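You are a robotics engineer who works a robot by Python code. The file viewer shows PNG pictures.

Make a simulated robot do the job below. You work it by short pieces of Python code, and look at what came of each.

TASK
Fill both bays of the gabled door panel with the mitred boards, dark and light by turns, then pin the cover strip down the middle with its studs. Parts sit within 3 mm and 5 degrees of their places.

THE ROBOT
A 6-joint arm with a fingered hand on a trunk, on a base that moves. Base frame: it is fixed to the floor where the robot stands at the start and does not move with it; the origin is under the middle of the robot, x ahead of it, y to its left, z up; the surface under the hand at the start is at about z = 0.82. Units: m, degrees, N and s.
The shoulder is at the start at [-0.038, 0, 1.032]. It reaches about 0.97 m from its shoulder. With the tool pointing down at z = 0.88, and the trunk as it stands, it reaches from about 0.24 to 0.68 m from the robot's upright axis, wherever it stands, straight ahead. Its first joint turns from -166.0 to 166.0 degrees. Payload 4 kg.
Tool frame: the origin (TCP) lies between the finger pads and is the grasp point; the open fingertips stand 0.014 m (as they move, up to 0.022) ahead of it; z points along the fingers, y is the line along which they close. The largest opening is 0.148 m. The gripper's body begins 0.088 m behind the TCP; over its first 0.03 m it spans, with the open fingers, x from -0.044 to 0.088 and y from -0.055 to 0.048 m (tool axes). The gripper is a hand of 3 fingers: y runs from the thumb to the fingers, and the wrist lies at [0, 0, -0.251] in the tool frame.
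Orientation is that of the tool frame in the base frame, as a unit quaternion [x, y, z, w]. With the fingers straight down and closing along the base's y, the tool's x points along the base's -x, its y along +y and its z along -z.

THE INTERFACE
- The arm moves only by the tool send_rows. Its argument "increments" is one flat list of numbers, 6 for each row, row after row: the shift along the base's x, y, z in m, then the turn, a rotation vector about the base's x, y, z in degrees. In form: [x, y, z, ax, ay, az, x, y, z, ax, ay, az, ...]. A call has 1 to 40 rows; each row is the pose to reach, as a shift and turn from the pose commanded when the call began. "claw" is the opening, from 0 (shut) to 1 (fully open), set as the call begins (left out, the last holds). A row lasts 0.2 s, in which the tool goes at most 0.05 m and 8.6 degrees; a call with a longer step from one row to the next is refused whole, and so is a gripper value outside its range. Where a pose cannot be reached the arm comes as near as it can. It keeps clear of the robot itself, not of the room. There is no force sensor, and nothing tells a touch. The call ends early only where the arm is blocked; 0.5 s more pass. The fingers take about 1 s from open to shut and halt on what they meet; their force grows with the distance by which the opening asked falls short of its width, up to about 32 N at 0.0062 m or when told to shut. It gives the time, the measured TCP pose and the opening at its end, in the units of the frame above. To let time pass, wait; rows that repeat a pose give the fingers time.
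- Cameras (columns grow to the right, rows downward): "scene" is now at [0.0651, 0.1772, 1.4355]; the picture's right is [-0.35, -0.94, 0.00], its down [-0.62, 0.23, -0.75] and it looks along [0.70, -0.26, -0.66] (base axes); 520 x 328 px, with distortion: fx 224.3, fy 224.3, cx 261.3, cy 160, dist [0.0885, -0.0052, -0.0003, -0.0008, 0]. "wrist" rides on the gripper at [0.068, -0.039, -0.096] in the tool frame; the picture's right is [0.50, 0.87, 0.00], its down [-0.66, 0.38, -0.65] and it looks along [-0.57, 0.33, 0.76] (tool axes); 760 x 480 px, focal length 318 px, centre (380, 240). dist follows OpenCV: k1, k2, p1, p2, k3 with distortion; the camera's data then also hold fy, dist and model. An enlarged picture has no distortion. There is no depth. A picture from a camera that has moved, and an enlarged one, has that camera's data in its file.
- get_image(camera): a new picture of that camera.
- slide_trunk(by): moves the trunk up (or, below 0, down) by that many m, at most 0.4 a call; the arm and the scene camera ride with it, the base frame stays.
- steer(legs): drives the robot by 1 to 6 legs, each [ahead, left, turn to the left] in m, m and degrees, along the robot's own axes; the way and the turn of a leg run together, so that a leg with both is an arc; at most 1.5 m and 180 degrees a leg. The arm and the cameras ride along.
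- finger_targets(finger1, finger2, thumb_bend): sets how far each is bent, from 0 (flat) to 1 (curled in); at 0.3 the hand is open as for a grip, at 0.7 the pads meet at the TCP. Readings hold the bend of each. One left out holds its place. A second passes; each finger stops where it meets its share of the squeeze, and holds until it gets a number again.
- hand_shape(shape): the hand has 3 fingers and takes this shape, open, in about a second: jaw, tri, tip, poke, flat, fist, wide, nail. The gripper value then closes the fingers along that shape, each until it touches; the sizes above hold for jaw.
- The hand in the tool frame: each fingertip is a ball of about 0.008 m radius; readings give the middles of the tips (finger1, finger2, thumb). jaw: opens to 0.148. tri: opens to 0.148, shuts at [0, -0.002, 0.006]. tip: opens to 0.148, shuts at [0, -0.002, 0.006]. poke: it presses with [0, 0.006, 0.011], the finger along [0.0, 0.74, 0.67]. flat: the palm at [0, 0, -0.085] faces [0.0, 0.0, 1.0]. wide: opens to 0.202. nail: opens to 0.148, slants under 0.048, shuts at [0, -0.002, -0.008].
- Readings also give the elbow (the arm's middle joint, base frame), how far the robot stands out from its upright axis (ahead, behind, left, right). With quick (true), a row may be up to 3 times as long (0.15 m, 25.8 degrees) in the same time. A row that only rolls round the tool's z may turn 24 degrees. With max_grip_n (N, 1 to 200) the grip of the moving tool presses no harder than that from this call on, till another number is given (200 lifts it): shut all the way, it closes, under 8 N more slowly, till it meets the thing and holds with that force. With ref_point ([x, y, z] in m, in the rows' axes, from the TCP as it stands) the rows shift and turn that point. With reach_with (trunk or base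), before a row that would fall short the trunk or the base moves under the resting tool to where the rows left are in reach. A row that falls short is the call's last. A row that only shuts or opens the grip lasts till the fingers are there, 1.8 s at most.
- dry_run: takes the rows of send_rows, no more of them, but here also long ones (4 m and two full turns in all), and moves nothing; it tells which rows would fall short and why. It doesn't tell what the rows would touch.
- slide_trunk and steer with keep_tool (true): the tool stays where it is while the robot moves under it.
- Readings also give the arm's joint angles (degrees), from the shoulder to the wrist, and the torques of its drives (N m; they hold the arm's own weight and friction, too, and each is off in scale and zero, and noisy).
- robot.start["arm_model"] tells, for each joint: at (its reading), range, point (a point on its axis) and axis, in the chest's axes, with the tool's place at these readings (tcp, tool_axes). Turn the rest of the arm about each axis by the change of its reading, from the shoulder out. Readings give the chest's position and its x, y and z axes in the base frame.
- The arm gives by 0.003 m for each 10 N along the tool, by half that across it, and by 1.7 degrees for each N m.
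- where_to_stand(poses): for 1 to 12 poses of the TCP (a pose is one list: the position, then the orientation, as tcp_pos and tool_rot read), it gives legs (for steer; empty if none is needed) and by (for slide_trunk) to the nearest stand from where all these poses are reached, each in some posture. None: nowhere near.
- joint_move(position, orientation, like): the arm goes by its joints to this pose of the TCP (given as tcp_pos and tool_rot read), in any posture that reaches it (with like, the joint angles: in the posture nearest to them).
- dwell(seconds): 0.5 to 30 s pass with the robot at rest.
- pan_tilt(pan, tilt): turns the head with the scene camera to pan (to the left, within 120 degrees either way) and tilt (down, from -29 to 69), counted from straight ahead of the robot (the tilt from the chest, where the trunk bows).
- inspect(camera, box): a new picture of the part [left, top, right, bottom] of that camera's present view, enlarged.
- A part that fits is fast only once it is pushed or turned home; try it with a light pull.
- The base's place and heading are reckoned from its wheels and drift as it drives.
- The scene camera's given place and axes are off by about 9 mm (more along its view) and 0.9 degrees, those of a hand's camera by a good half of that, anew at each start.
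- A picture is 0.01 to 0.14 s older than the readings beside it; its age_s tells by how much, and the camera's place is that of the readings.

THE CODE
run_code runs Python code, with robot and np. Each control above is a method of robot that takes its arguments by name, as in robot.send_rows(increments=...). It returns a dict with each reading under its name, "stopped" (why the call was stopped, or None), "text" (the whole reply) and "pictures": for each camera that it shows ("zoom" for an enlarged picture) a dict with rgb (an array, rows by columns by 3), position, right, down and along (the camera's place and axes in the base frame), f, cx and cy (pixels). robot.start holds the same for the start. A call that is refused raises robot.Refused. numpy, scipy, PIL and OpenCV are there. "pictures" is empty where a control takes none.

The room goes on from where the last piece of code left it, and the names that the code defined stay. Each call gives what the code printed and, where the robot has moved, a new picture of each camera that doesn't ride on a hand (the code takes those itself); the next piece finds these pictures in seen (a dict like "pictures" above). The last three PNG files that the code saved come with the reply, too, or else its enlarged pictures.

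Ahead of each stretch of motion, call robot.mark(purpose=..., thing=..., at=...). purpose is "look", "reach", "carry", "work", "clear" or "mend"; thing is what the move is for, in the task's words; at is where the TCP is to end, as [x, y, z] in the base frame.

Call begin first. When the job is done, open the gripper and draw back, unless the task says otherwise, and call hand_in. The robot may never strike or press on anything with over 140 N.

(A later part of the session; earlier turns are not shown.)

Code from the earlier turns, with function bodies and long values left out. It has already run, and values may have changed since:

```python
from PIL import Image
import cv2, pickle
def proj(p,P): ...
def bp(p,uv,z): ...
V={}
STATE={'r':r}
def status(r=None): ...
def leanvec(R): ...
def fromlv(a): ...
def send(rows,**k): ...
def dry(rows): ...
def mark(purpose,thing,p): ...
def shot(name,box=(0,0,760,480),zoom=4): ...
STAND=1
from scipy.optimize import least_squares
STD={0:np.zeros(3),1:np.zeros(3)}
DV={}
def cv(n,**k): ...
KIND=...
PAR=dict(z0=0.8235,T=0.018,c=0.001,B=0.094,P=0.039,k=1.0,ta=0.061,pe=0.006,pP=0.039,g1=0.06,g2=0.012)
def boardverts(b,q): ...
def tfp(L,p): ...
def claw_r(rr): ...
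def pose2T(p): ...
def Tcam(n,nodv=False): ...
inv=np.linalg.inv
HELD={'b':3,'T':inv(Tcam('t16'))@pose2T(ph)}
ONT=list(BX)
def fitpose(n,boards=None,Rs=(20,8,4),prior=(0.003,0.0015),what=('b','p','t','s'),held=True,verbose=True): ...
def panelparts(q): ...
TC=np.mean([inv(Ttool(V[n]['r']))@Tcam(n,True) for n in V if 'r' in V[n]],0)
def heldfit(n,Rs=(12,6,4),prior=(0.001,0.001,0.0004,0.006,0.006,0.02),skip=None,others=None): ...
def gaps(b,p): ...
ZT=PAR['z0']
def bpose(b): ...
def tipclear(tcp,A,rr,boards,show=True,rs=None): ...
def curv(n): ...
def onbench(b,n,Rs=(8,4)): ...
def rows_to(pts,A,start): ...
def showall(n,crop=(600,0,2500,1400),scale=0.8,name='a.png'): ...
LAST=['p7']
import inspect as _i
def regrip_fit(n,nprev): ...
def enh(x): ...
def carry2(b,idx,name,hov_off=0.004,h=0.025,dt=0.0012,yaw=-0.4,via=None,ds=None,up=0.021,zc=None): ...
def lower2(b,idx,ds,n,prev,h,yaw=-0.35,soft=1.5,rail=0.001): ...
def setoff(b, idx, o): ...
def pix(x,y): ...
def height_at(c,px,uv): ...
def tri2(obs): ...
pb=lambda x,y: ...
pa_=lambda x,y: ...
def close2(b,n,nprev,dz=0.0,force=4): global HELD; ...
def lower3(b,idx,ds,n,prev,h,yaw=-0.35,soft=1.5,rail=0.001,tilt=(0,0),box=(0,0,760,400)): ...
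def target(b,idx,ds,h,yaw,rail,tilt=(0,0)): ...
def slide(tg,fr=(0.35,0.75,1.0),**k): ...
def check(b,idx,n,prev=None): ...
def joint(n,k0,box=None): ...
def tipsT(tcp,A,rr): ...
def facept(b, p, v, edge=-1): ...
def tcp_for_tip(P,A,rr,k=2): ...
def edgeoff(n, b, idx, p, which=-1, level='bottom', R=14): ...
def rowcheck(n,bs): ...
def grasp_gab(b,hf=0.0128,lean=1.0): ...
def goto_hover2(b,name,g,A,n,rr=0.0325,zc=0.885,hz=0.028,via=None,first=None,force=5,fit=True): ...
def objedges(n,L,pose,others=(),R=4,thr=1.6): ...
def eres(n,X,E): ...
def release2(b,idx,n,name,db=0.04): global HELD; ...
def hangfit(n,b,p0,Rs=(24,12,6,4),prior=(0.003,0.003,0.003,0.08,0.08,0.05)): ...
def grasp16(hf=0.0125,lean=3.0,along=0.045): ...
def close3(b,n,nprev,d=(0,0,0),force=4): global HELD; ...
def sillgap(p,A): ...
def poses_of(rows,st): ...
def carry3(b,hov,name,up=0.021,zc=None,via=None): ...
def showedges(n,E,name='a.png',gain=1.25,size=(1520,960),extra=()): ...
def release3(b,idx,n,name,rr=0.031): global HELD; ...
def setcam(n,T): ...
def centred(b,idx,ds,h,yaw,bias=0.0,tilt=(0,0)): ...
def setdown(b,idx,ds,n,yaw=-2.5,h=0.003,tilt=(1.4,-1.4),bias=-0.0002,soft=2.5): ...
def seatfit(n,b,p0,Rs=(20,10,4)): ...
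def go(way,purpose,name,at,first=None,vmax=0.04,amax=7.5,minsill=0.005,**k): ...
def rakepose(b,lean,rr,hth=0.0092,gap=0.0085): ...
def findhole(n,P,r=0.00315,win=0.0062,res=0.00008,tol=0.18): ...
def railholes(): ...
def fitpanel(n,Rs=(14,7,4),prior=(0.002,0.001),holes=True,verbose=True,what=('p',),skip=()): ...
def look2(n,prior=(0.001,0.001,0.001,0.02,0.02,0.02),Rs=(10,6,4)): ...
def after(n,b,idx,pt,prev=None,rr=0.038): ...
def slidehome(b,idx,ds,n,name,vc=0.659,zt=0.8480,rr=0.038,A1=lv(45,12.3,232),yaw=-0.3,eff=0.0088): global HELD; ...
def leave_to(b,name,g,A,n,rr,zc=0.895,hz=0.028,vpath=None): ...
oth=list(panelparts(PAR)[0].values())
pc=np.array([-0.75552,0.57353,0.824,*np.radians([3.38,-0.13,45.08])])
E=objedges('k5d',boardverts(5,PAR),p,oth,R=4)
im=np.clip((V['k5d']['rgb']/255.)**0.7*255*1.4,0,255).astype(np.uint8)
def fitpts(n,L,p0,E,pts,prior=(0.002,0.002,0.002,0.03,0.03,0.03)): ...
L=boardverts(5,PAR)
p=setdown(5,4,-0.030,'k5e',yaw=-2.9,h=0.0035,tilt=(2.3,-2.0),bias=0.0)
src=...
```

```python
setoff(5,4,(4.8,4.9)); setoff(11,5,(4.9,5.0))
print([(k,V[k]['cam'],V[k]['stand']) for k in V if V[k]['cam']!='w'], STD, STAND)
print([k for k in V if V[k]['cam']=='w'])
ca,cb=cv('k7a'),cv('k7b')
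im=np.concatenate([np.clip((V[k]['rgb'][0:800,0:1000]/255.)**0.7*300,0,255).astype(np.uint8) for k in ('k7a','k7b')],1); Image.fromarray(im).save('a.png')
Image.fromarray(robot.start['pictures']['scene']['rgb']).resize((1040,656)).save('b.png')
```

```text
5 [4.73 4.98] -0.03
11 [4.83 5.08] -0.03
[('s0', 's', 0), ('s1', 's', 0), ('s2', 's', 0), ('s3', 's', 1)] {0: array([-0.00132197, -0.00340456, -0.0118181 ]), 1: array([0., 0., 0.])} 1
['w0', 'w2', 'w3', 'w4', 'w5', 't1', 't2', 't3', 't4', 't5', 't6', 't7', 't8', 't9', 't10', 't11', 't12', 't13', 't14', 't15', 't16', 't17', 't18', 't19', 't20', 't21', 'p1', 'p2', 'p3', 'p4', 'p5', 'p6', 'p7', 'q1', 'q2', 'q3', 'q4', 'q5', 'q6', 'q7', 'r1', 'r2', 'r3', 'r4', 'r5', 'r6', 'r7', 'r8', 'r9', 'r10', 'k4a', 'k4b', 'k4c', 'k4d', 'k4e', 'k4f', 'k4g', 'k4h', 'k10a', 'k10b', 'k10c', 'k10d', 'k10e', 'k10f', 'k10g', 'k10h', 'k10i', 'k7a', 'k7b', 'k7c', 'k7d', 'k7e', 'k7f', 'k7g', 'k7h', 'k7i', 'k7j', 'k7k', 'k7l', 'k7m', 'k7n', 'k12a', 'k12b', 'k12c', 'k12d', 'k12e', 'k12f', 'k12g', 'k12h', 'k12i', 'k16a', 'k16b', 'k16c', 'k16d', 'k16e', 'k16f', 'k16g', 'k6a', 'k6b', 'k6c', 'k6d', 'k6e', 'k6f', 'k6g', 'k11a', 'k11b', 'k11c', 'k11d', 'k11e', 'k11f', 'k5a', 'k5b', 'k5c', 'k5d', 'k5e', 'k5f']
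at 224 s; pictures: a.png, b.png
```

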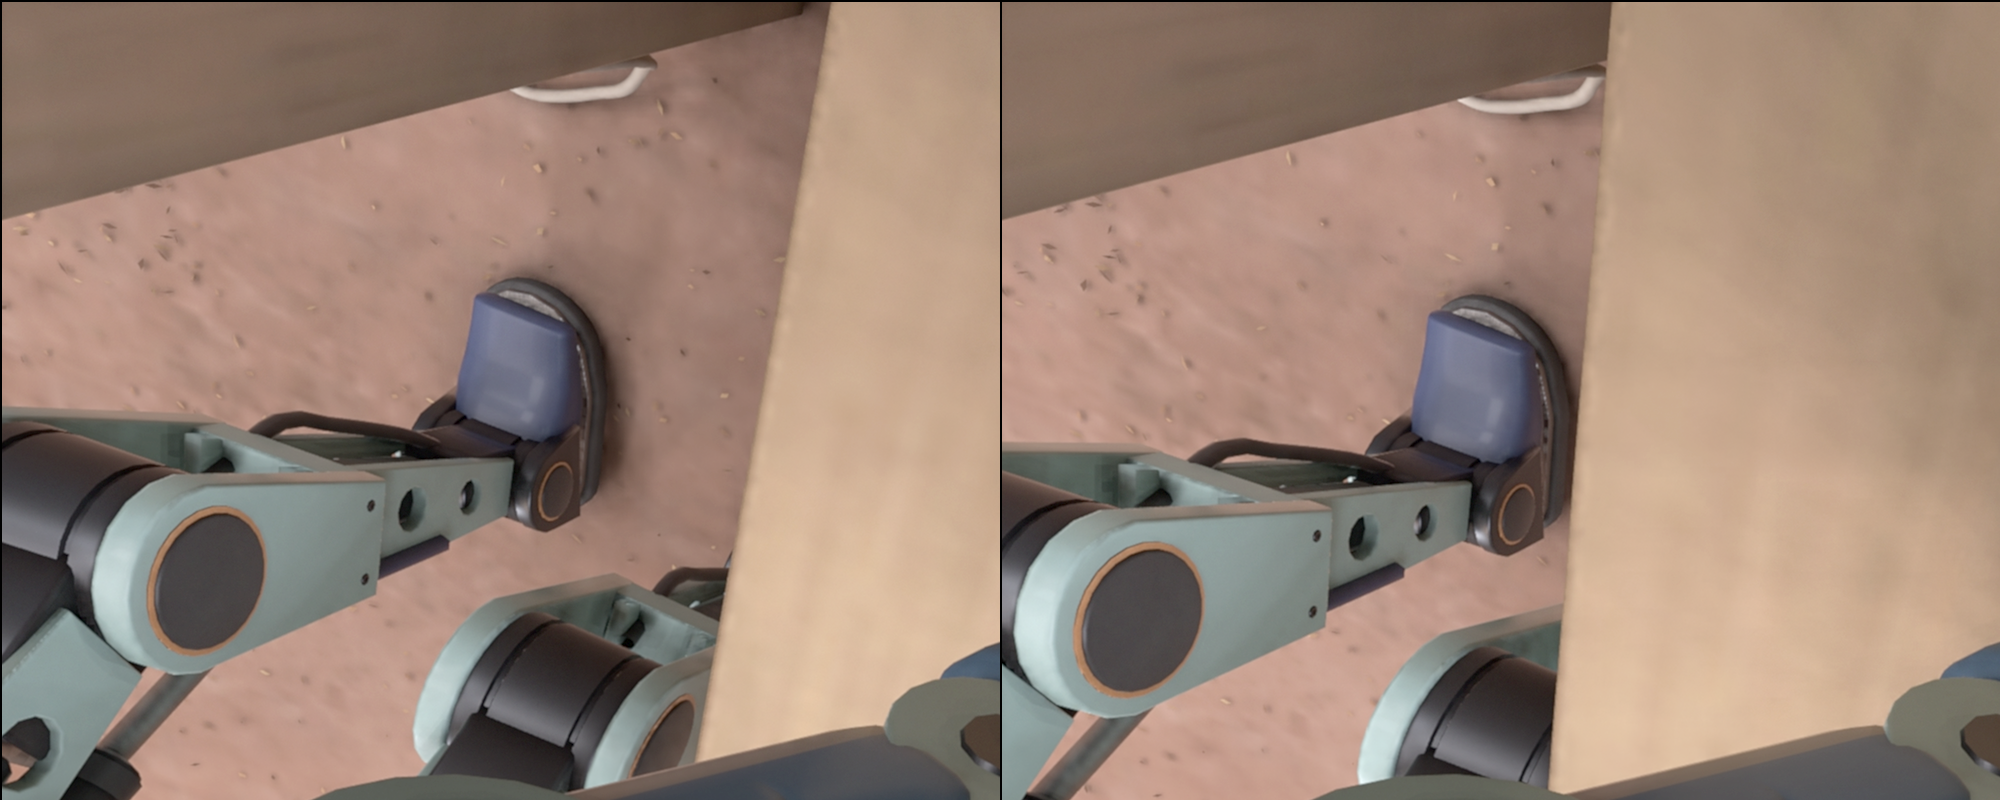

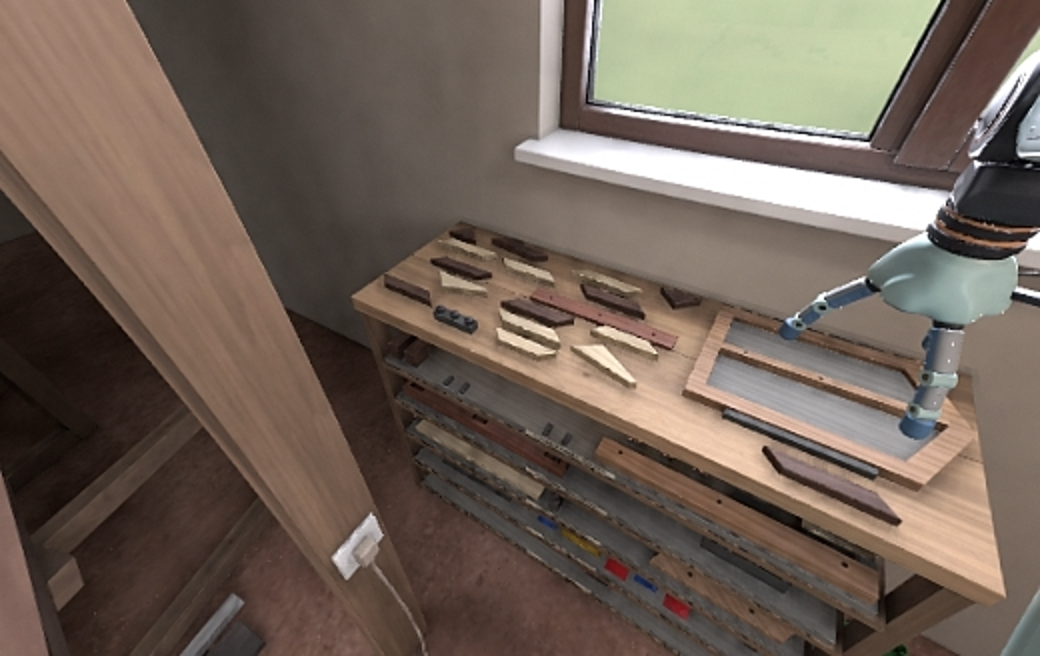

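```python
c=cv('k7a')
print('post foot corner',bp(c,(802,14),0.0),'cable',bp(c,(640,80),0.005),bp(c,(570,97),0.005),'foot',bp(c,(520,278),0.0),bp(c,(605,400),0.0))
for k in ('s0','s1','s2','s3'):
    print(k,V[k]['rgb'].shape,cv(k)['position'].round(3))
for k in ['t%d'%i for i in range(1,22)]:
    r=V[k].get('r')
    if r: s=curv(k); print(k,s[0].round(4),leanvec(s[1]).round(1),r['bend'],r['fingertips'])
```

```text
post foot corner [-5.97291303e-01  9.54596247e-02  1.11022302e-16] cable [-0.51435407  0.01671689  0.005     ] [-0.4831737  -0.01982411  0.005     ] foot [-0.35050181 -0.04346108  0.        ] [-0.29132873  0.013396    0.        ]
s0 (1090, 1947, 3) [-0.16  -0.098  1.441]
s1 (848, 2184, 3) [-0.144 -0.124  1.4  ]
s2 (1021, 1965, 3) [-0.138 -0.129  1.523]
s3 (916, 1658, 3) [-0.239 -0.036  1.558]
t1 [-0.2804  0.7122  0.8525] [ 1.50e+02 -1.00e-01 -1.88e+01] [0.68, 0.68, 0.68] [[0.011, 0.006, 0.0045], [-0.0106, 0.0055, 0.0061], [0.0003, -0.0121, 0.0061]]
t2 [-0.3196  0.6349  0.895 ] [150.   -0.  -13.3] [0.7, 0.56, 0.72] [[0.0073, 0.008, 0.0036], [-0.0264, 0.0158, 0.0111], [0.0001, -0.0003, 0.0015]]
t3 [-0.3337  0.6766  0.8547] [150.   -0.   -7.8] [0.67, 0.47, 0.91] [[0.0092, 0.0163, 0.0038], [-0.0439, 0.0248, 0.0061], [0.0005, 0.009, -0.0015]]
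t4 [-0.3337  0.6824  0.8478] [ 1.499e+02 -1.000e-01 -7.900e+00] [0.66, 0.47, 0.94] [[0.0111, 0.0166, 0.0036], [-0.0439, 0.0248, 0.0061], [-0.0003, 0.0095, -0.001]]
t5 [-0.3332  0.6827  0.8469] [ 1.5e+02 -1.0e-01 -8.0e+00] [0.68, 0.47, 1.0] [[0.0098, 0.011, 0.0034], [-0.0439, 0.0248, 0.0061], [0.0004, 0.0179, -0.0075]]
t6 [-0.3327  0.682   0.8452] [ 1.5e+02 -1.0e-01 -8.0e+00] [0.73, 0.47, 1.0] [[0.0049, 0.0027, -0.0005], [-0.0438, 0.0247, 0.0056], [0.0003, 0.0189, -0.0099]]
t7 [-0.2716  0.6082  0.8454] [ 1.5e+02 -1.0e-01 -8.0e+00] [0.78, 0.47, 0.98] [[-0.0043, -0.0016, -0.0085], [-0.0438, 0.0247, 0.0056], [0.0004, 0.0261, -0.0242]]
t8 [-0.3311  0.6797  0.8432] [ 1.5e+02 -1.0e-01 -8.5e+00] [0.86, 0.47, 1.0] [[-0.0124, -0.0068, -0.0199], [-0.044, 0.0238, 0.0062], [0.0002, 0.0274, -0.0423]]
t9 [-0.3097  0.6583  0.8437] [150.1   0.   -8.4] [0.87, 0.46, 1.0] [[-0.0122, -0.0073, -0.0227], [-0.045, 0.026, 0.004], [0.0, 0.028, -0.0437]]
t10 [-0.3261  0.6785  0.9127] [150.1  -0.   -7.5] [0.89, 0.48, 1.0] [[-0.0129, -0.0069, -0.0256], [-0.0421, 0.0243, 0.0044], [-0.0001, 0.0301, -0.0442]]
t11 [-0.3383  0.6802  0.8323] [150.1   0.   -7.5] [0.91, 0.36, 1.0] [[-0.0143, -0.0071, -0.0305], [-0.0607, 0.0353, 0.0064], [0.0, 0.0316, -0.0439]]
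t12 [-0.3138  0.6477  0.8333] [ 1.501e+02  1.000e-01 -7.600e+00] [0.91, 0.36, 1.0] [[-0.0142, -0.0055, -0.03], [-0.0622, 0.0349, 0.0067], [0.0, 0.0305, -0.0446]]
t13 [-0.2926  0.6535  0.894 ] [ 1.501e+02  1.000e-01 -3.000e+00] [0.56, 0.55, 0.56] [[0.03, 0.0171, 0.0057], [-0.0304, 0.0174, 0.0059], [0.0004, -0.0348, 0.0069]]
t14 [-0.3015  0.6666  0.8431] [146.    1.   -3.3] [0.57, 0.57, 0.57] [[0.0266, 0.0158, 0.006], [-0.0268, 0.0167, 0.0061], [0.0006, -0.0309, 0.0068]]
t15 [-0.3026  0.6686  0.8439] [146.    1.1  -3.5] [0.62, 0.62, 0.61] [[0.0199, 0.012, 0.0049], [-0.0211, 0.0118, 0.0053], [0.0009, -0.023, 0.0049]]
t16 [-0.3018  0.6679  0.8407] [146.1   1.1  -3.4] [0.62, 0.61, 0.6] [[0.0212, 0.0105, 0.0052], [-0.021, 0.0116, 0.0056], [0.0004, -0.0241, 0.0046]]
t17 [-0.1488  0.5741  0.8756] [14.9 -3.4  1.3] [0.62, 0.61, 0.6] [[0.0207, 0.0116, 0.0046], [-0.021, 0.0116, 0.0056], [0.0004, -0.0241, 0.0046]]
t18 [-0.1513  0.5762  0.8627] [15.  -3.4  1.3] [0.62, 0.61, 0.6] [[0.0207, 0.0116, 0.0046], [-0.021, 0.0116, 0.0056], [0.0004, -0.0241, 0.0046]]
t19 [-0.1516  0.5768  0.8629] [15.9 -3.1  1.2] [0.62, 0.61, 0.6] [[0.0207, 0.0116, 0.0046], [-0.0218, 0.0118, 0.0058], [0.0004, -0.0241, 0.0046]]
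t20 [-0.1515  0.5766  0.863 ] [15.9 -3.1  1.1] [0.6, 0.59, 0.58] [[0.0236, 0.014, 0.0045], [-0.025, 0.0137, 0.006], [0.0002, -0.0279, 0.0044]]
t21 [-0.1673  0.591   0.8513] [15.6 -0.   0.1] [0.49, 0.48, 0.49] [[0.0406, 0.0235, 0.0063], [-0.0419, 0.0237, 0.0058], [-0.0003, -0.0485, 0.0057]]
at 224 s; pictures: none, as the robot has not moved
```

```python
im=V['t11']['rgb']; print(im.shape,V['t11']['f'],V['t11']['cx'],V['t11']['cy'])
Image.fromarray(np.clip((im/255.)**0.75*290,0,255).astype(np.uint8)).resize((im.shape[1]//2,im.shape[0]//2),Image.LANCZOS).save('a.png')
im=V['t8']['rgb']; Image.fromarray(np.clip((im/255.)**0.75*290,0,255).astype(np.uint8)).resize((im.shape[1]//2,im.shape[0]//2),Image.LANCZOS).save('b.png')
print(TC.round(4))
```

```text
(1120, 1520, 3) 1269.8 760.0 480.0
[[ 0.4946 -0.6572 -0.5687  0.0679]
 [ 0.8691  0.371   0.3272 -0.0325]
 [-0.0041 -0.6561  0.7547 -0.0949]
 [ 0.      0.      0.      1.    ]]
at 224 s; pictures: a.png, b.png
```

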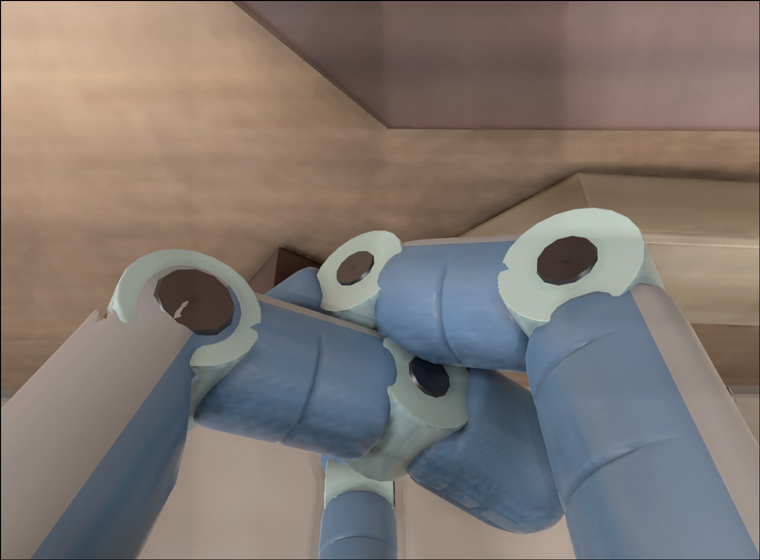

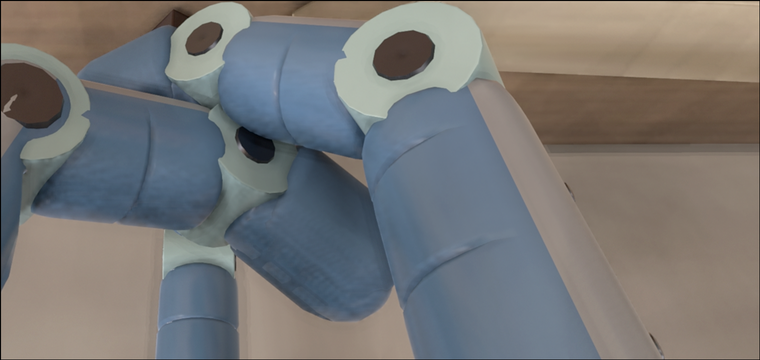

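```python
def toolpt(px,v,xplane):
    d=TC[:3,:3]@np.array([(px[0]-v['cx'])/v['f'],(px[1]-v['cy'])/v['f'],1]); t=(xplane-TC[0,3])/d[0]; return TC[:3,3]+t*d
v=V['t11']
for xk,xd in ((0.0105,0.008),(0.012,0.009)):
    print('curled knuckle',toolpt((392,600),v,xk).round(4),'distal',toolpt((858,752),v,xd).round(4))
    w=V['k5a']; print('open knuckle',toolpt((470,880),w,xk).round(4),'distal',toolpt((1010,746),w,xd).round(4),w['r']['fingertips'][2])
# knuckle ring radius
print(np.linalg.norm(toolpt((392,500),v,0.0105)-toolpt((392,600),v,0.0105)))
```

```text
curled knuckle [ 0.0105 -0.0243 -0.0434] distal [ 0.008   0.0098 -0.0401]
open knuckle [ 0.0105 -0.0579 -0.0458] distal [ 0.008  -0.0402 -0.0157] [-0.0004, -0.0307, 0.0058]
curled knuckle [ 0.012  -0.0245 -0.0447] distal [ 0.009   0.0091 -0.041 ]
open knuckle [ 0.012  -0.0572 -0.0471] distal [ 0.009  -0.04   -0.0171] [-0.0004, -0.0307, 0.0058]
0.007987155449493962
at 224 s; pictures: none, as the robot has not moved
```

```python
SH=np.array([-0.266,0.078,1.155]); RK=0.025
def linepose(M,A,hf=0.0122,r=RK):
    # tool position that puts the middle between the two fingertips at M (u,v), hf above the bench
    T=tipsT(np.zeros(3),A,r); return np.r_[M,ZT+hf]-(T[0]+T[1])/2
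def wristd(p,A): return np.linalg.norm(p-fromlv(A).apply([0,0,0.251])-SH)
def un(a): return np.array([np.cos(np.radians(a)),np.sin(np.radians(a))])
def rakestart(b):
    p=bpose(b)
    if KIND[b][0]=='par':
        psi=np.degrees(p[5])+45; M=p[:2]+un(psi)*(PAR['P']/np.sqrt(8)+0.0115)+un(psi-90)*0.004
    else:
        X=tfp(boardverts(b,PAR),p)[:3,:2]; ap=X[np.argmax(X[:,1])]; lf=X[np.argmin(X[:,0])]; e=(lf-ap)/np.linalg.norm(lf-ap); psi=np.degrees(np.arctan2(e[1],e[0]))%360-90
        M=ap+e*0.028+un(psi)*0.0135
    return M,psi
RA={}
for b,lean,side in ((9,22.5,3.0),(2,20.5,1.0),(1,38.5,0.0)):
    M,psi=rakestart(b); A=np.r_[psi,lean*un(psi+180)+side*un(psi-90)]; g=linepose(M,A); RA[b]=(A,)
    print(b,M.round(4),A.round(1),g.round(4),'wrist',round(wristd(g,A),4),round(wristd(g+[0,0,0.028],A),4),'sill',round(sillgap(g,A),4),round(sillgap(g+[0,0,0.028],A),4)); tipclear(g,A,RK,ONT)
    st=curv(LAST[0]); dry(rows_to([g],A,st))
print(tfp(boardverts(1,PAR),bpose(1))[:3])
```

```text
9 [-0.7874  0.6746] [ 89.9   3.  -22.5] [-0.7872  0.6607  0.8365] wrist 0.7093 0.7064 sill 0.126 0.1192
[('f1', np.float64(13.3), [(9, np.float64(3.3)), (1, np.float64(4.6))]), ('f2', np.float64(11.1), [(9, np.float64(3.7)), (1, np.float64(19.8))]), ('th', np.float64(-2.1), [(9, np.float64(-8.0)), (1, np.float64(39.1))])]
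1 rows: every row is in reach
2 [-0.6724  0.7408] [ 83.   -1.5 -20.5] [-0.674   0.7271  0.837 ] wrist 0.7027 0.7 sill 0.0145 0.0049
[('f1', np.float64(12.6), [(2, np.float64(3.4)), (9, np.float64(74.0))]), ('f2', np.float64(11.8), [(2, np.float64(3.5)), (9, np.float64(88.0))]), ('th', np.float64(-0.9), [(2, np.float64(-8.0)), (9, np.float64(46.6))])]
1 rows: every row is in reach
1 [-0.8633  0.7203] [134.7  27.1 -27.4] [-0.8538  0.7107  0.8327] wrist 0.7186 0.7142 sill 0.0927 0.0901
[('f1', np.float64(12.2), [(1, np.float64(5.5)), (9, np.float64(46.4))]), ('f2', np.float64(12.2), [(1, np.float64(5.5)), (9, np.float64(64.6))]), ('th', np.float64(-11.1), [(1, np.float64(-8.0)), (9, np.float64(28.4))])]
1 rows: every row is in reach
[[-0.83389206  0.73044418  0.82357545]
 [-0.87752027  0.68726423  0.82357545]
 [-0.79078487  0.68688948  0.82357545]]
at 224 s; pictures: scene
```

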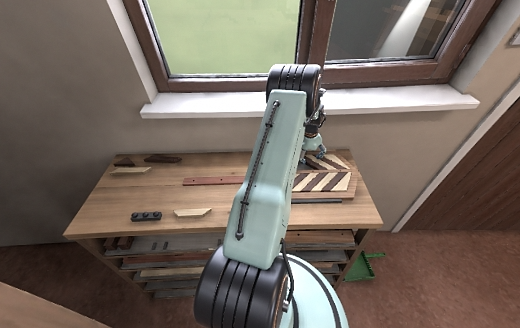

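```python
M,psi=rakestart(9); M=M-un(psi)*0.001; A=np.r_[psi,22.5*un(psi+180)+3*un(psi-90)]; g=linepose(M,A); hov=g+[0,-0.003,0.035]; print(tipsT(hov,A,RK).round(4))
st=curv(LAST[0]); p0=st[0]; a0=leanvec(st[1]); da=A-a0
way=[(p0+[-0.006,-0.004,0.014],a0),(np.array([p0[0]-0.04,0.662,0.895]),a0+da*0.06),(np.array([-0.45,0.655,0.897]),a0+da*0.6),(np.array([hov[0]+0.04,0.655,0.893]),a0+da*0.96),(hov,A)]
go(way,'reach','light mitred board',g,first=[-0.003,-0.001,0.001],claw=claw_r(RK),max_grip_n=200)
n='k9a'; shot(n); fitpose(n,what=('b','p','t','s')); LAST[0]=n
for b in (9,1,2):
    p=onbench(b,n,Rs=(10,6,4))
    if p is not None: print(b,'moved',((p-bpose(b))[:2]*1000).round(1),np.degrees(p[5]-bpose(b)[5]).round(2))
s=curv(n); print(s[0]-hov,leanvec(s[1])-A)
showall(n,crop=(0,0,3040,1920),scale=0.5)
```

```text
[[-0.809   0.6704  0.8719]
 [-0.7658  0.6708  0.8697]
 [-0.7878  0.6359  0.8564]]
sill [0.01  0.012 0.028 0.032 0.035 0.038 0.04  0.042 0.044 0.046 0.048 0.049
 0.051 0.052 0.054 0.055 0.057 0.058 0.061 0.073 0.094 0.112 0.12 ]
23 rows: every row is in reach
t=229.6 uvz [-0.7882  0.6576  0.872 ] psi/lean/dir [ 89.66  22.7  277.32] gap 0.0334 j [44.5, 71.6, 0.0, 38.9, -13.9, 48.8, 55.3] stop None
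k9a 16 edges [-5.13 -3.57 -0.24  1.57 -1.22  0.41] med 0.69 max 2.1 sd [1.47 1.22 1.3  0.23 0.29 0.13]
 fit k9a 4 edges pos [-0.79122  0.64936  0.82358] ang [ 0.    0.   44.79] res 0.52 1.3 sd [0.1  0.07 1.22]
9 moved [0.2 0.1] -0.16
 fit k9a 5 edges pos [-0.83375  0.70478  0.82358] ang [   0.      0.   -135.16] res 0.58 1.3 sd [0.1  0.08 2.92]
1 moved [0. 0.] 0.14
 fit k9a 6 edges pos [-0.67936  0.71623  0.82358] ang [ 0.    0.   38.16] res 0.59 1.2 sd [0.22 0.13 1.94]
2 moved [0.1 0. ] 0.18
[-0.00112471  0.00097556 -0.00064538] [-0.36979856 -0.32451937  0.10978208]
at 230 s; pictures: scene, a.png
```

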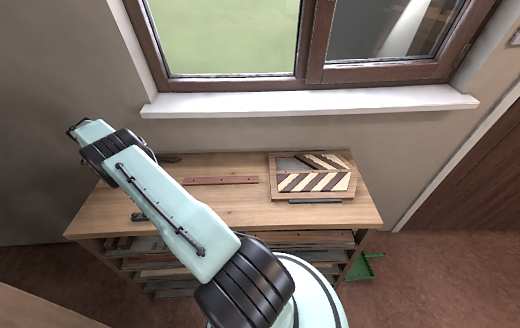

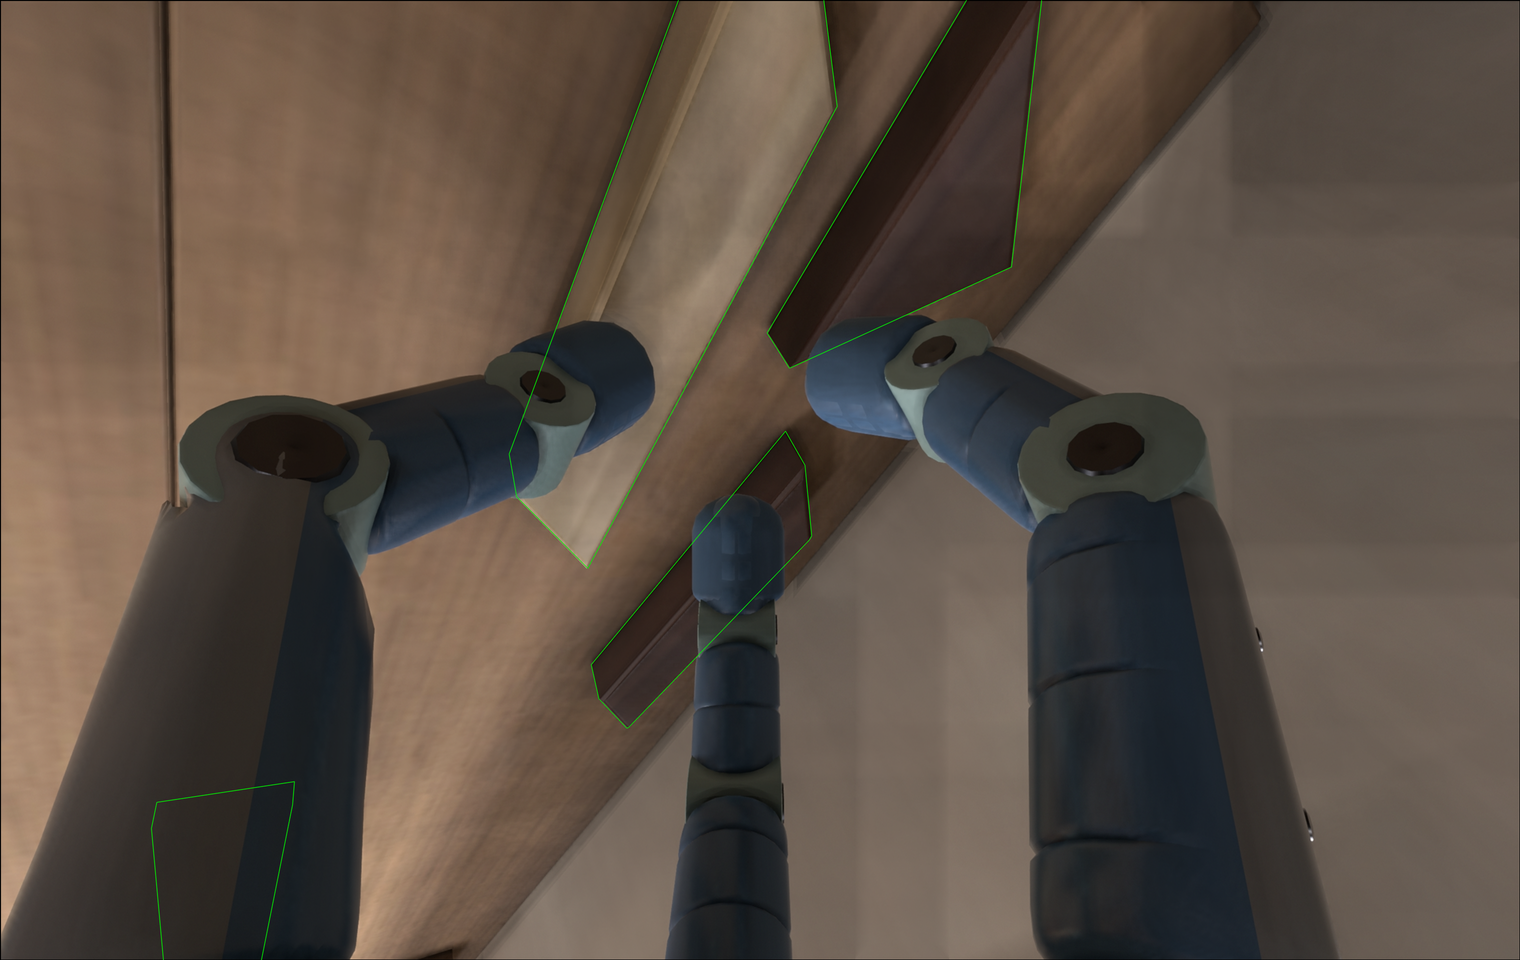

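```python
T9=Tcam('k9a')
r=robot.finger_targets(thumb_bend=1.0); STATE['r']=r; status(); print(r['bend'],r['fingertips'])
n='k9b'; shot(n); setcam(n,T9); LAST[0]=n
showall(n,crop=(0,0,3040,1920),scale=0.4)
```

```text
t=230.8 uvz [-0.788   0.6578  0.8721] psi/lean/dir [ 89.66  22.7  277.32] gap 0.0366 j [44.6, 71.6, 0.0, 39.0, -13.9, 48.6, 55.3] stop None
[0.61, 0.61, 1.0] [[0.0221, 0.0124, 0.0063], [-0.0219, 0.0123, 0.0062], [-0.0003, 0.028, -0.0395]]
at 231 s; pictures: scene, a.png
```

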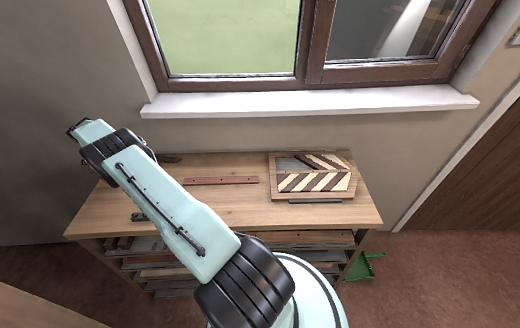

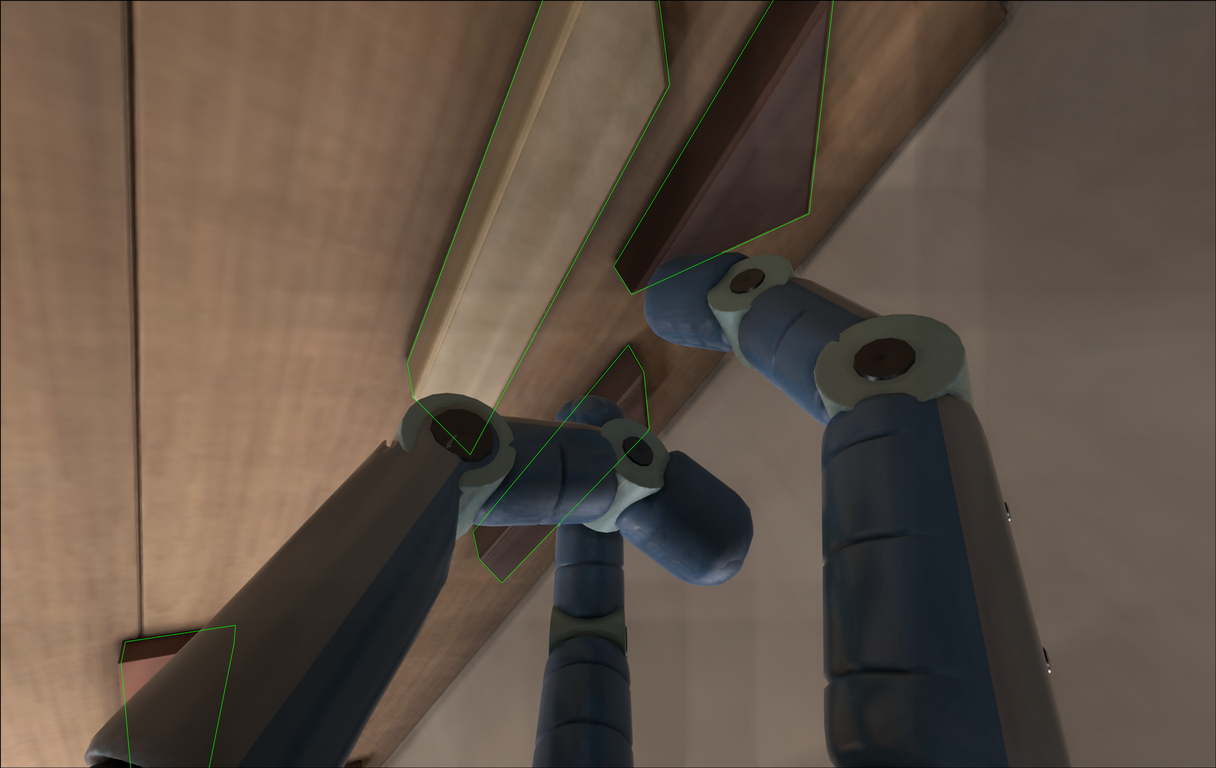

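```python
def stroke(b,M,A,M1,A1,name,down=(0.02,0.008,0.001),hf=0.0122,vmax=0.026):
    st=curv(LAST[0]); g=linepose(M,A,hf); rows=list(rows_to([g+(st[0]-g)*f for f in (0.6,0.25,0.04)],A,st))
    L=np.linalg.norm(M1-M); k=max(int(np.ceil((L-0.02)/vmax)),1); s_=np.r_[0.005,0.005+0.012+np.arange(0,k+1)*(L-0.005-0.012-0.008)/k,L-0.002,L]/L
    for f in s_:
        Ai=A+(np.array(A1)-A)*f; rows+=list(rows_to([linepose(M+(M1-M)*f,Ai,hf)],Ai,st))
    rows=np.array(rows); ps=poses_of(rows,st); print('sill',round(min(sillgap(*x) for x in ps),4),'wrist',round(max(wristd(*x) for x in ps),4)); assert min(sillgap(*x) for x in ps)>0.005
    dr=dry(rows); assert dr['text'].startswith('every'), dr['text']
    mark('work',name,ps[-1][0]); r=send(rows); print(r['fingertips'],r['joint torques']); return r
def refind(b,n,d):
    PAR['u%d'%b]+=d[0]; PAR['v%d'%b]+=d[1]
    shot(n); fitpose(n,boards=[k for k in ONT if k!=b],what=('b','p','t','s')); LAST[0]=n
    p=onbench(b,n,Rs=(40,20,10,5,4))
    if p is not None: print(b,'off the guess',((p-bpose(b))[:2]*1000).round(1),np.degrees(p[5]-bpose(b)[5]).round(2)); PAR.update({'u%d'%b:p[0],'v%d'%b:p[1],'a%d'%b:p[5]})
M1=M+[0.003,-0.158]; A1=np.array([90.0,0.5,-13.0])
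stroke(9,M,A,M1,A1,'light mitred board')
refind(9,'k9c',(0.003,-0.1545))
showall('k9c',crop=(0,0,3040,1920),scale=0.45)
```

```text
sill 0.1229 wrist 0.7084
13 rows: every row is in reach
t=233.8 uvz [-0.7835  0.5011  0.8398] psi/lean/dir [ 90.61  13.28 274.24] gap 0.0373 j [36.3, 58.5, 0.0, 69.9, -11.1, 39.2, 62.8] stop None
[[0.0214, 0.0134, 0.0068], [-0.0219, 0.0123, 0.0062], [0.0001, 0.0292, -0.0376]] [1.0, -17.2, -0.29, -7.27, 0.01, -0.08, -0.06]
k9c 14 edges [ 1.17 -7.98 -0.32  3.01  0.56  0.3 ] med 0.62 max 2.7 sd [1.32 1.   0.89 0.46 0.45 0.17]
 fit k9c 4 edges pos [-0.78802  0.49466  0.82358] ang [ 0.   0.  45.9] res 0.74 1.4 sd [0.1  0.08 1.72]
9 off the guess [ 0.4 -0.1] 0.96
at 234 s; pictures: scene, a.png
```

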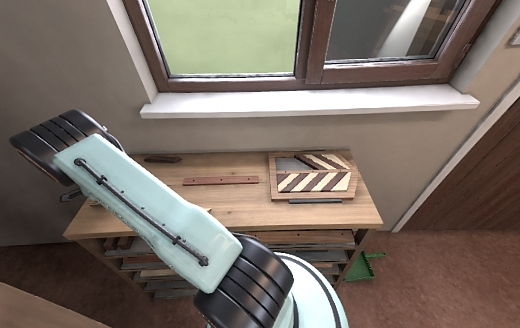

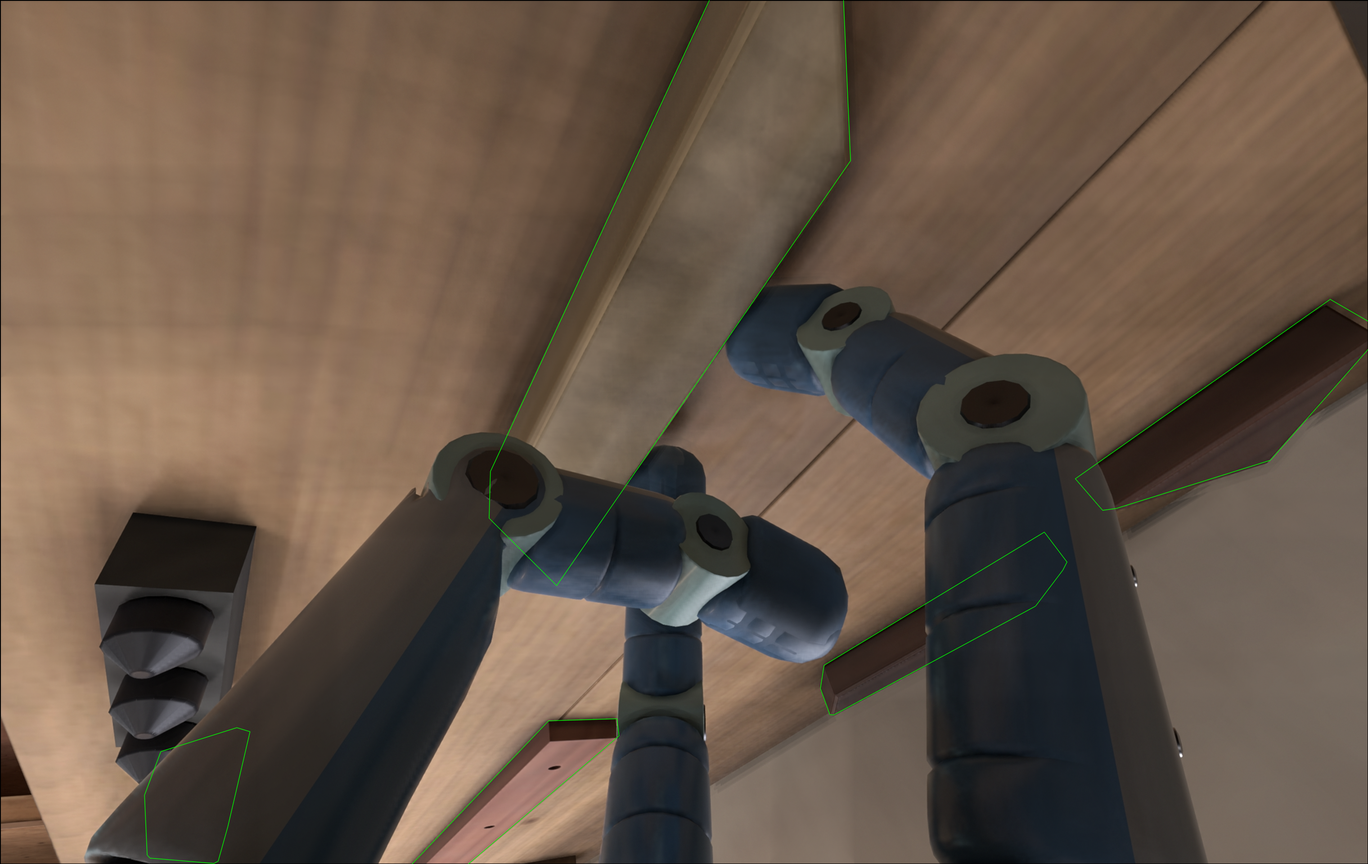

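```python
DV['k9c']=np.zeros(6)
M,psi=rakestart(2); A=np.r_[psi,21.5*un(psi+180)+1*un(psi-90)]; g=linepose(M,A); ax=-fromlv(A).apply([0,0,1]); hov=g+ax*0.024
st=curv('k9c'); p0=st[0]; a0=leanvec(st[1]); da=A-a0
way=[(p0+[0.002,0.012,0.016],a0),(np.array([-0.765,0.56,0.868]),a0+da*0.3),(np.array([hov[0]-0.008,0.695,0.866]),a0+da*0.97),(hov,A)]
go(way,'reach','dark mitred board',g)
n='k2a'; shot(n); fitpose(n,what=('b','p','t','s'),prior=(0.002,0.001)); LAST[0]=n
s=curv(n); print(s[0]-hov,leanvec(s[1])-A,sillgap(s[0],leanvec(s[1])))
showall(n,crop=(0,0,3040,1920),scale=0.45)
```

```text
sill [0.221 0.191 0.162 0.132 0.103 0.075 0.045 0.026 0.018]
9 rows: every row is in reach
t=236.0 uvz [-0.6746  0.7199  0.8583] psi/lean/dir [ 82.65  21.34 264.87] gap 0.0369 j [53.7, 70.1, 0.0, 45.5, -13.9, 46.3, 54.1] stop None
k2a 8 edges [ 1.55 -0.03  1.49  0.07  0.42  0.02] med 0.34 max 0.8 sd [0.84 0.95 1.07 0.18 0.21 0.17]
[-0.00068981  0.00041906 -0.00061587] [-0.48688913 -0.30385355  0.22389331] 0.017642053022762935
at 236 s; pictures: scene, a.png
```

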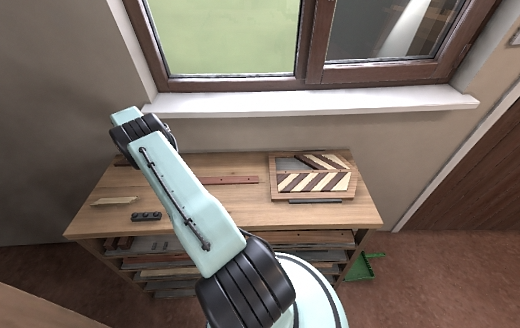

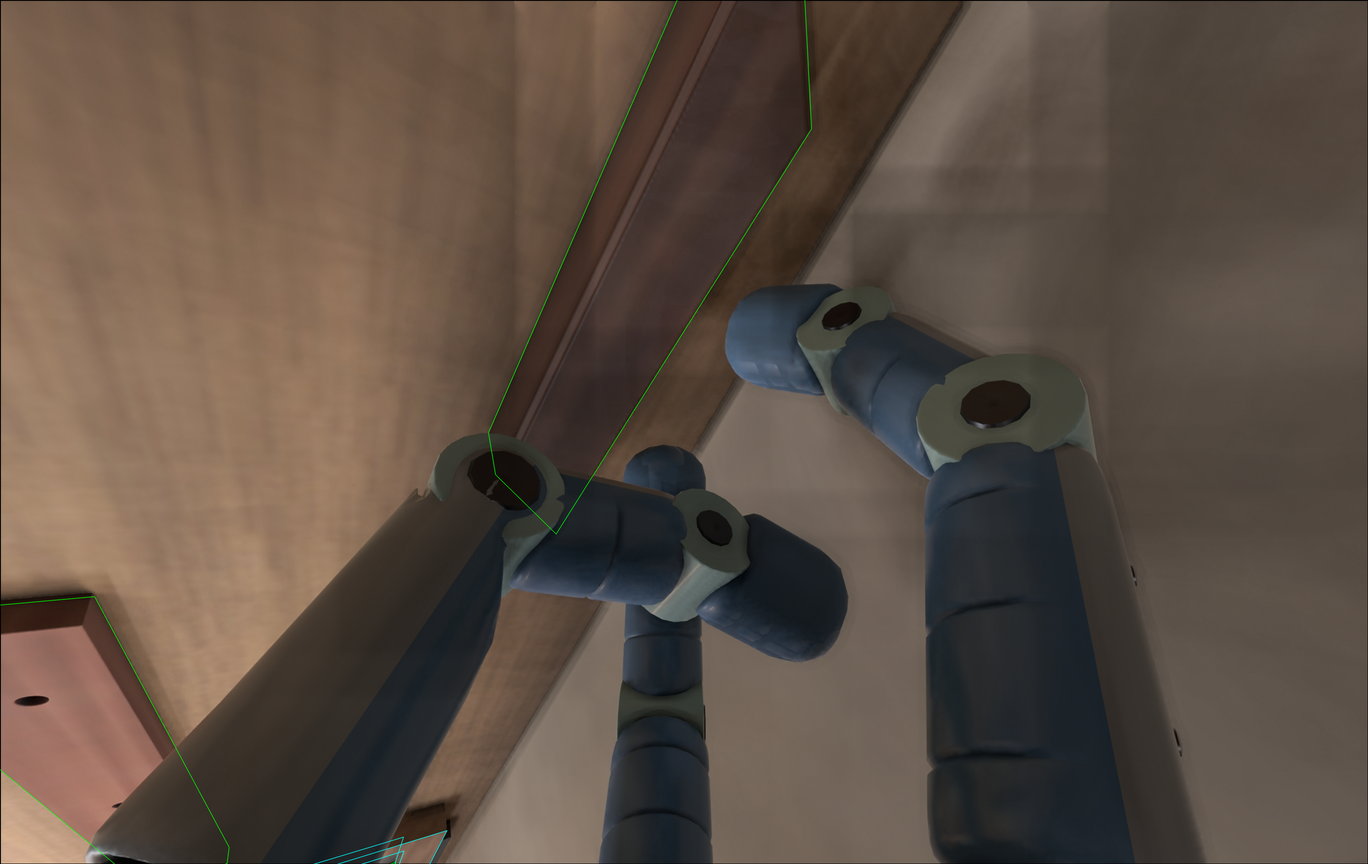

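```python
M1=np.array([-0.6735,0.5735]); A1=np.array([88.0,0.0,-14.0])
stroke(2,M,A,M1,A1,'dark mitred board')
PAR['a2']+=np.radians(5)
refind(2,'k2b',(0.0,-0.163))
showall('k2b',crop=(0,0,3040,1920),scale=0.45)
```

```text
sill 0.018 wrist 0.6996
13 rows: every row is in reach
t=238.8 uvz [-0.6734  0.5603  0.8376] psi/lean/dir [ 87.99  14.25 271.34] gap 0.0367 j [46.8, 53.8, 0.0, 83.1, -11.8, 29.4, 56.6] stop None
[[0.0214, 0.0134, 0.0068], [-0.0219, 0.0123, 0.0062], [0.0, 0.0277, -0.0376]] [1.17, -16.55, -0.36, -6.71, 0.01, -0.07, -0.05]
k2b 11 edges [-0.96 -6.14  7.28  1.25  1.42  0.39] med 0.33 max 2.4 sd [0.55 1.28 0.8  0.4  0.21 0.38]
 fit k2b 4 edges pos [-0.67876  0.55519  0.82358] ang [ 0.    0.   42.87] res 0.76 1.7 sd [0.11 0.08 1.86]
2 off the guess [0.7 2. ] -0.1
at 239 s; pictures: scene, a.png
```

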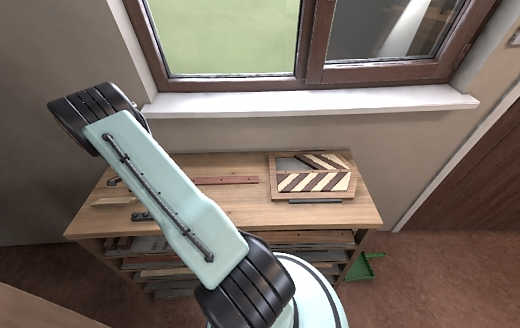

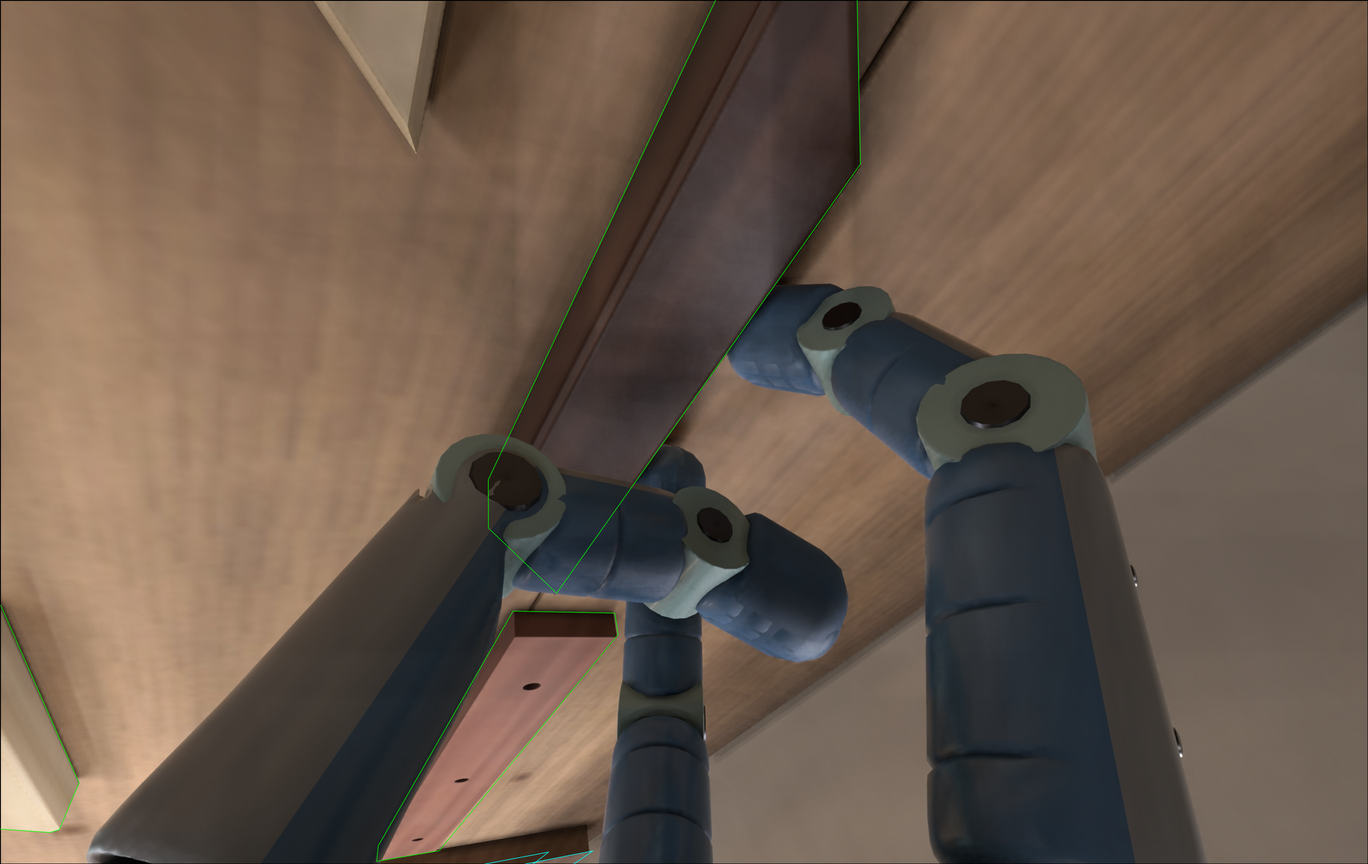

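```python
DV['k2b']=np.zeros(6); p=onbench(2,'k2b',Rs=(20,8,4)); PAR.update(u2=p[0],v2=p[1],a2=p[5])
M,psi=rakestart(1); A=np.r_[psi,40.3*un(psi+180)]; g=linepose(M,A); hov=g+[0.003,-0.003,0.026]; print(wristd(g,A),tipsT(hov,A,RK).round(4))
st=curv('k2b'); p0=st[0]; a0=leanvec(st[1]); da=A-a0
way=[(p0+[-0.002,0.012,0.016],a0),(np.array([-0.71,0.61,0.868]),a0+da*0.25),(np.array([hov[0]+0.025,hov[1]-0.02,0.868]),a0+da*0.95),(hov,A)]
go(way,'reach','dark triangular board',g)
n='k1a'; shot(n); fitpose(n,what=('b','t'),boards=[1],prior=(0.002,0.001)); LAST[0]=n
s=curv(n); print(s[0]-hov,leanvec(s[1])-A,tipsT(s[0],leanvec(s[1]),RK).round(4))
showall(n,crop=(0,0,3040,1920),scale=0.45)
```

```text
fit k2b 3 edges pos [-0.6794   0.55373  0.82358] ang [ 0.    0.   43.33] res 0.41 0.8 sd [0.1  0.06 1.68]
0.7136625359208629 [[-0.8757  0.7021  0.8618]
 [-0.8449  0.7326  0.8618]
 [-0.8402  0.697   0.8375]]
sill [0.136 0.117 0.109 0.103 0.099 0.097 0.095 0.094 0.092 0.092 0.092]
11 rows: every row is in reach
t=241.5 uvz [-0.8505  0.7053  0.8591] psi/lean/dir [134.88  39.83 314.26] gap 0.0369 j [48.0, 76.0, 0.0, 39.2, 10.5, 21.5, -8.5] stop None
k1a 8 edges [ 0.03 -0.81  0.32  0.74 -0.54 -0.23] med 0.28 max 2.3 sd [1.71 1.79 1.2  0.24 0.23 0.13]
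[-0.00019898 -0.00281915  0.00109961] [ 0.28790946 -0.33549423  0.10452623] [[-0.8759  0.6992  0.8627]
 [-0.8452  0.7298  0.8629]
 [-0.8402  0.6942  0.8387]]
at 241 s; pictures: scene, a.png
```

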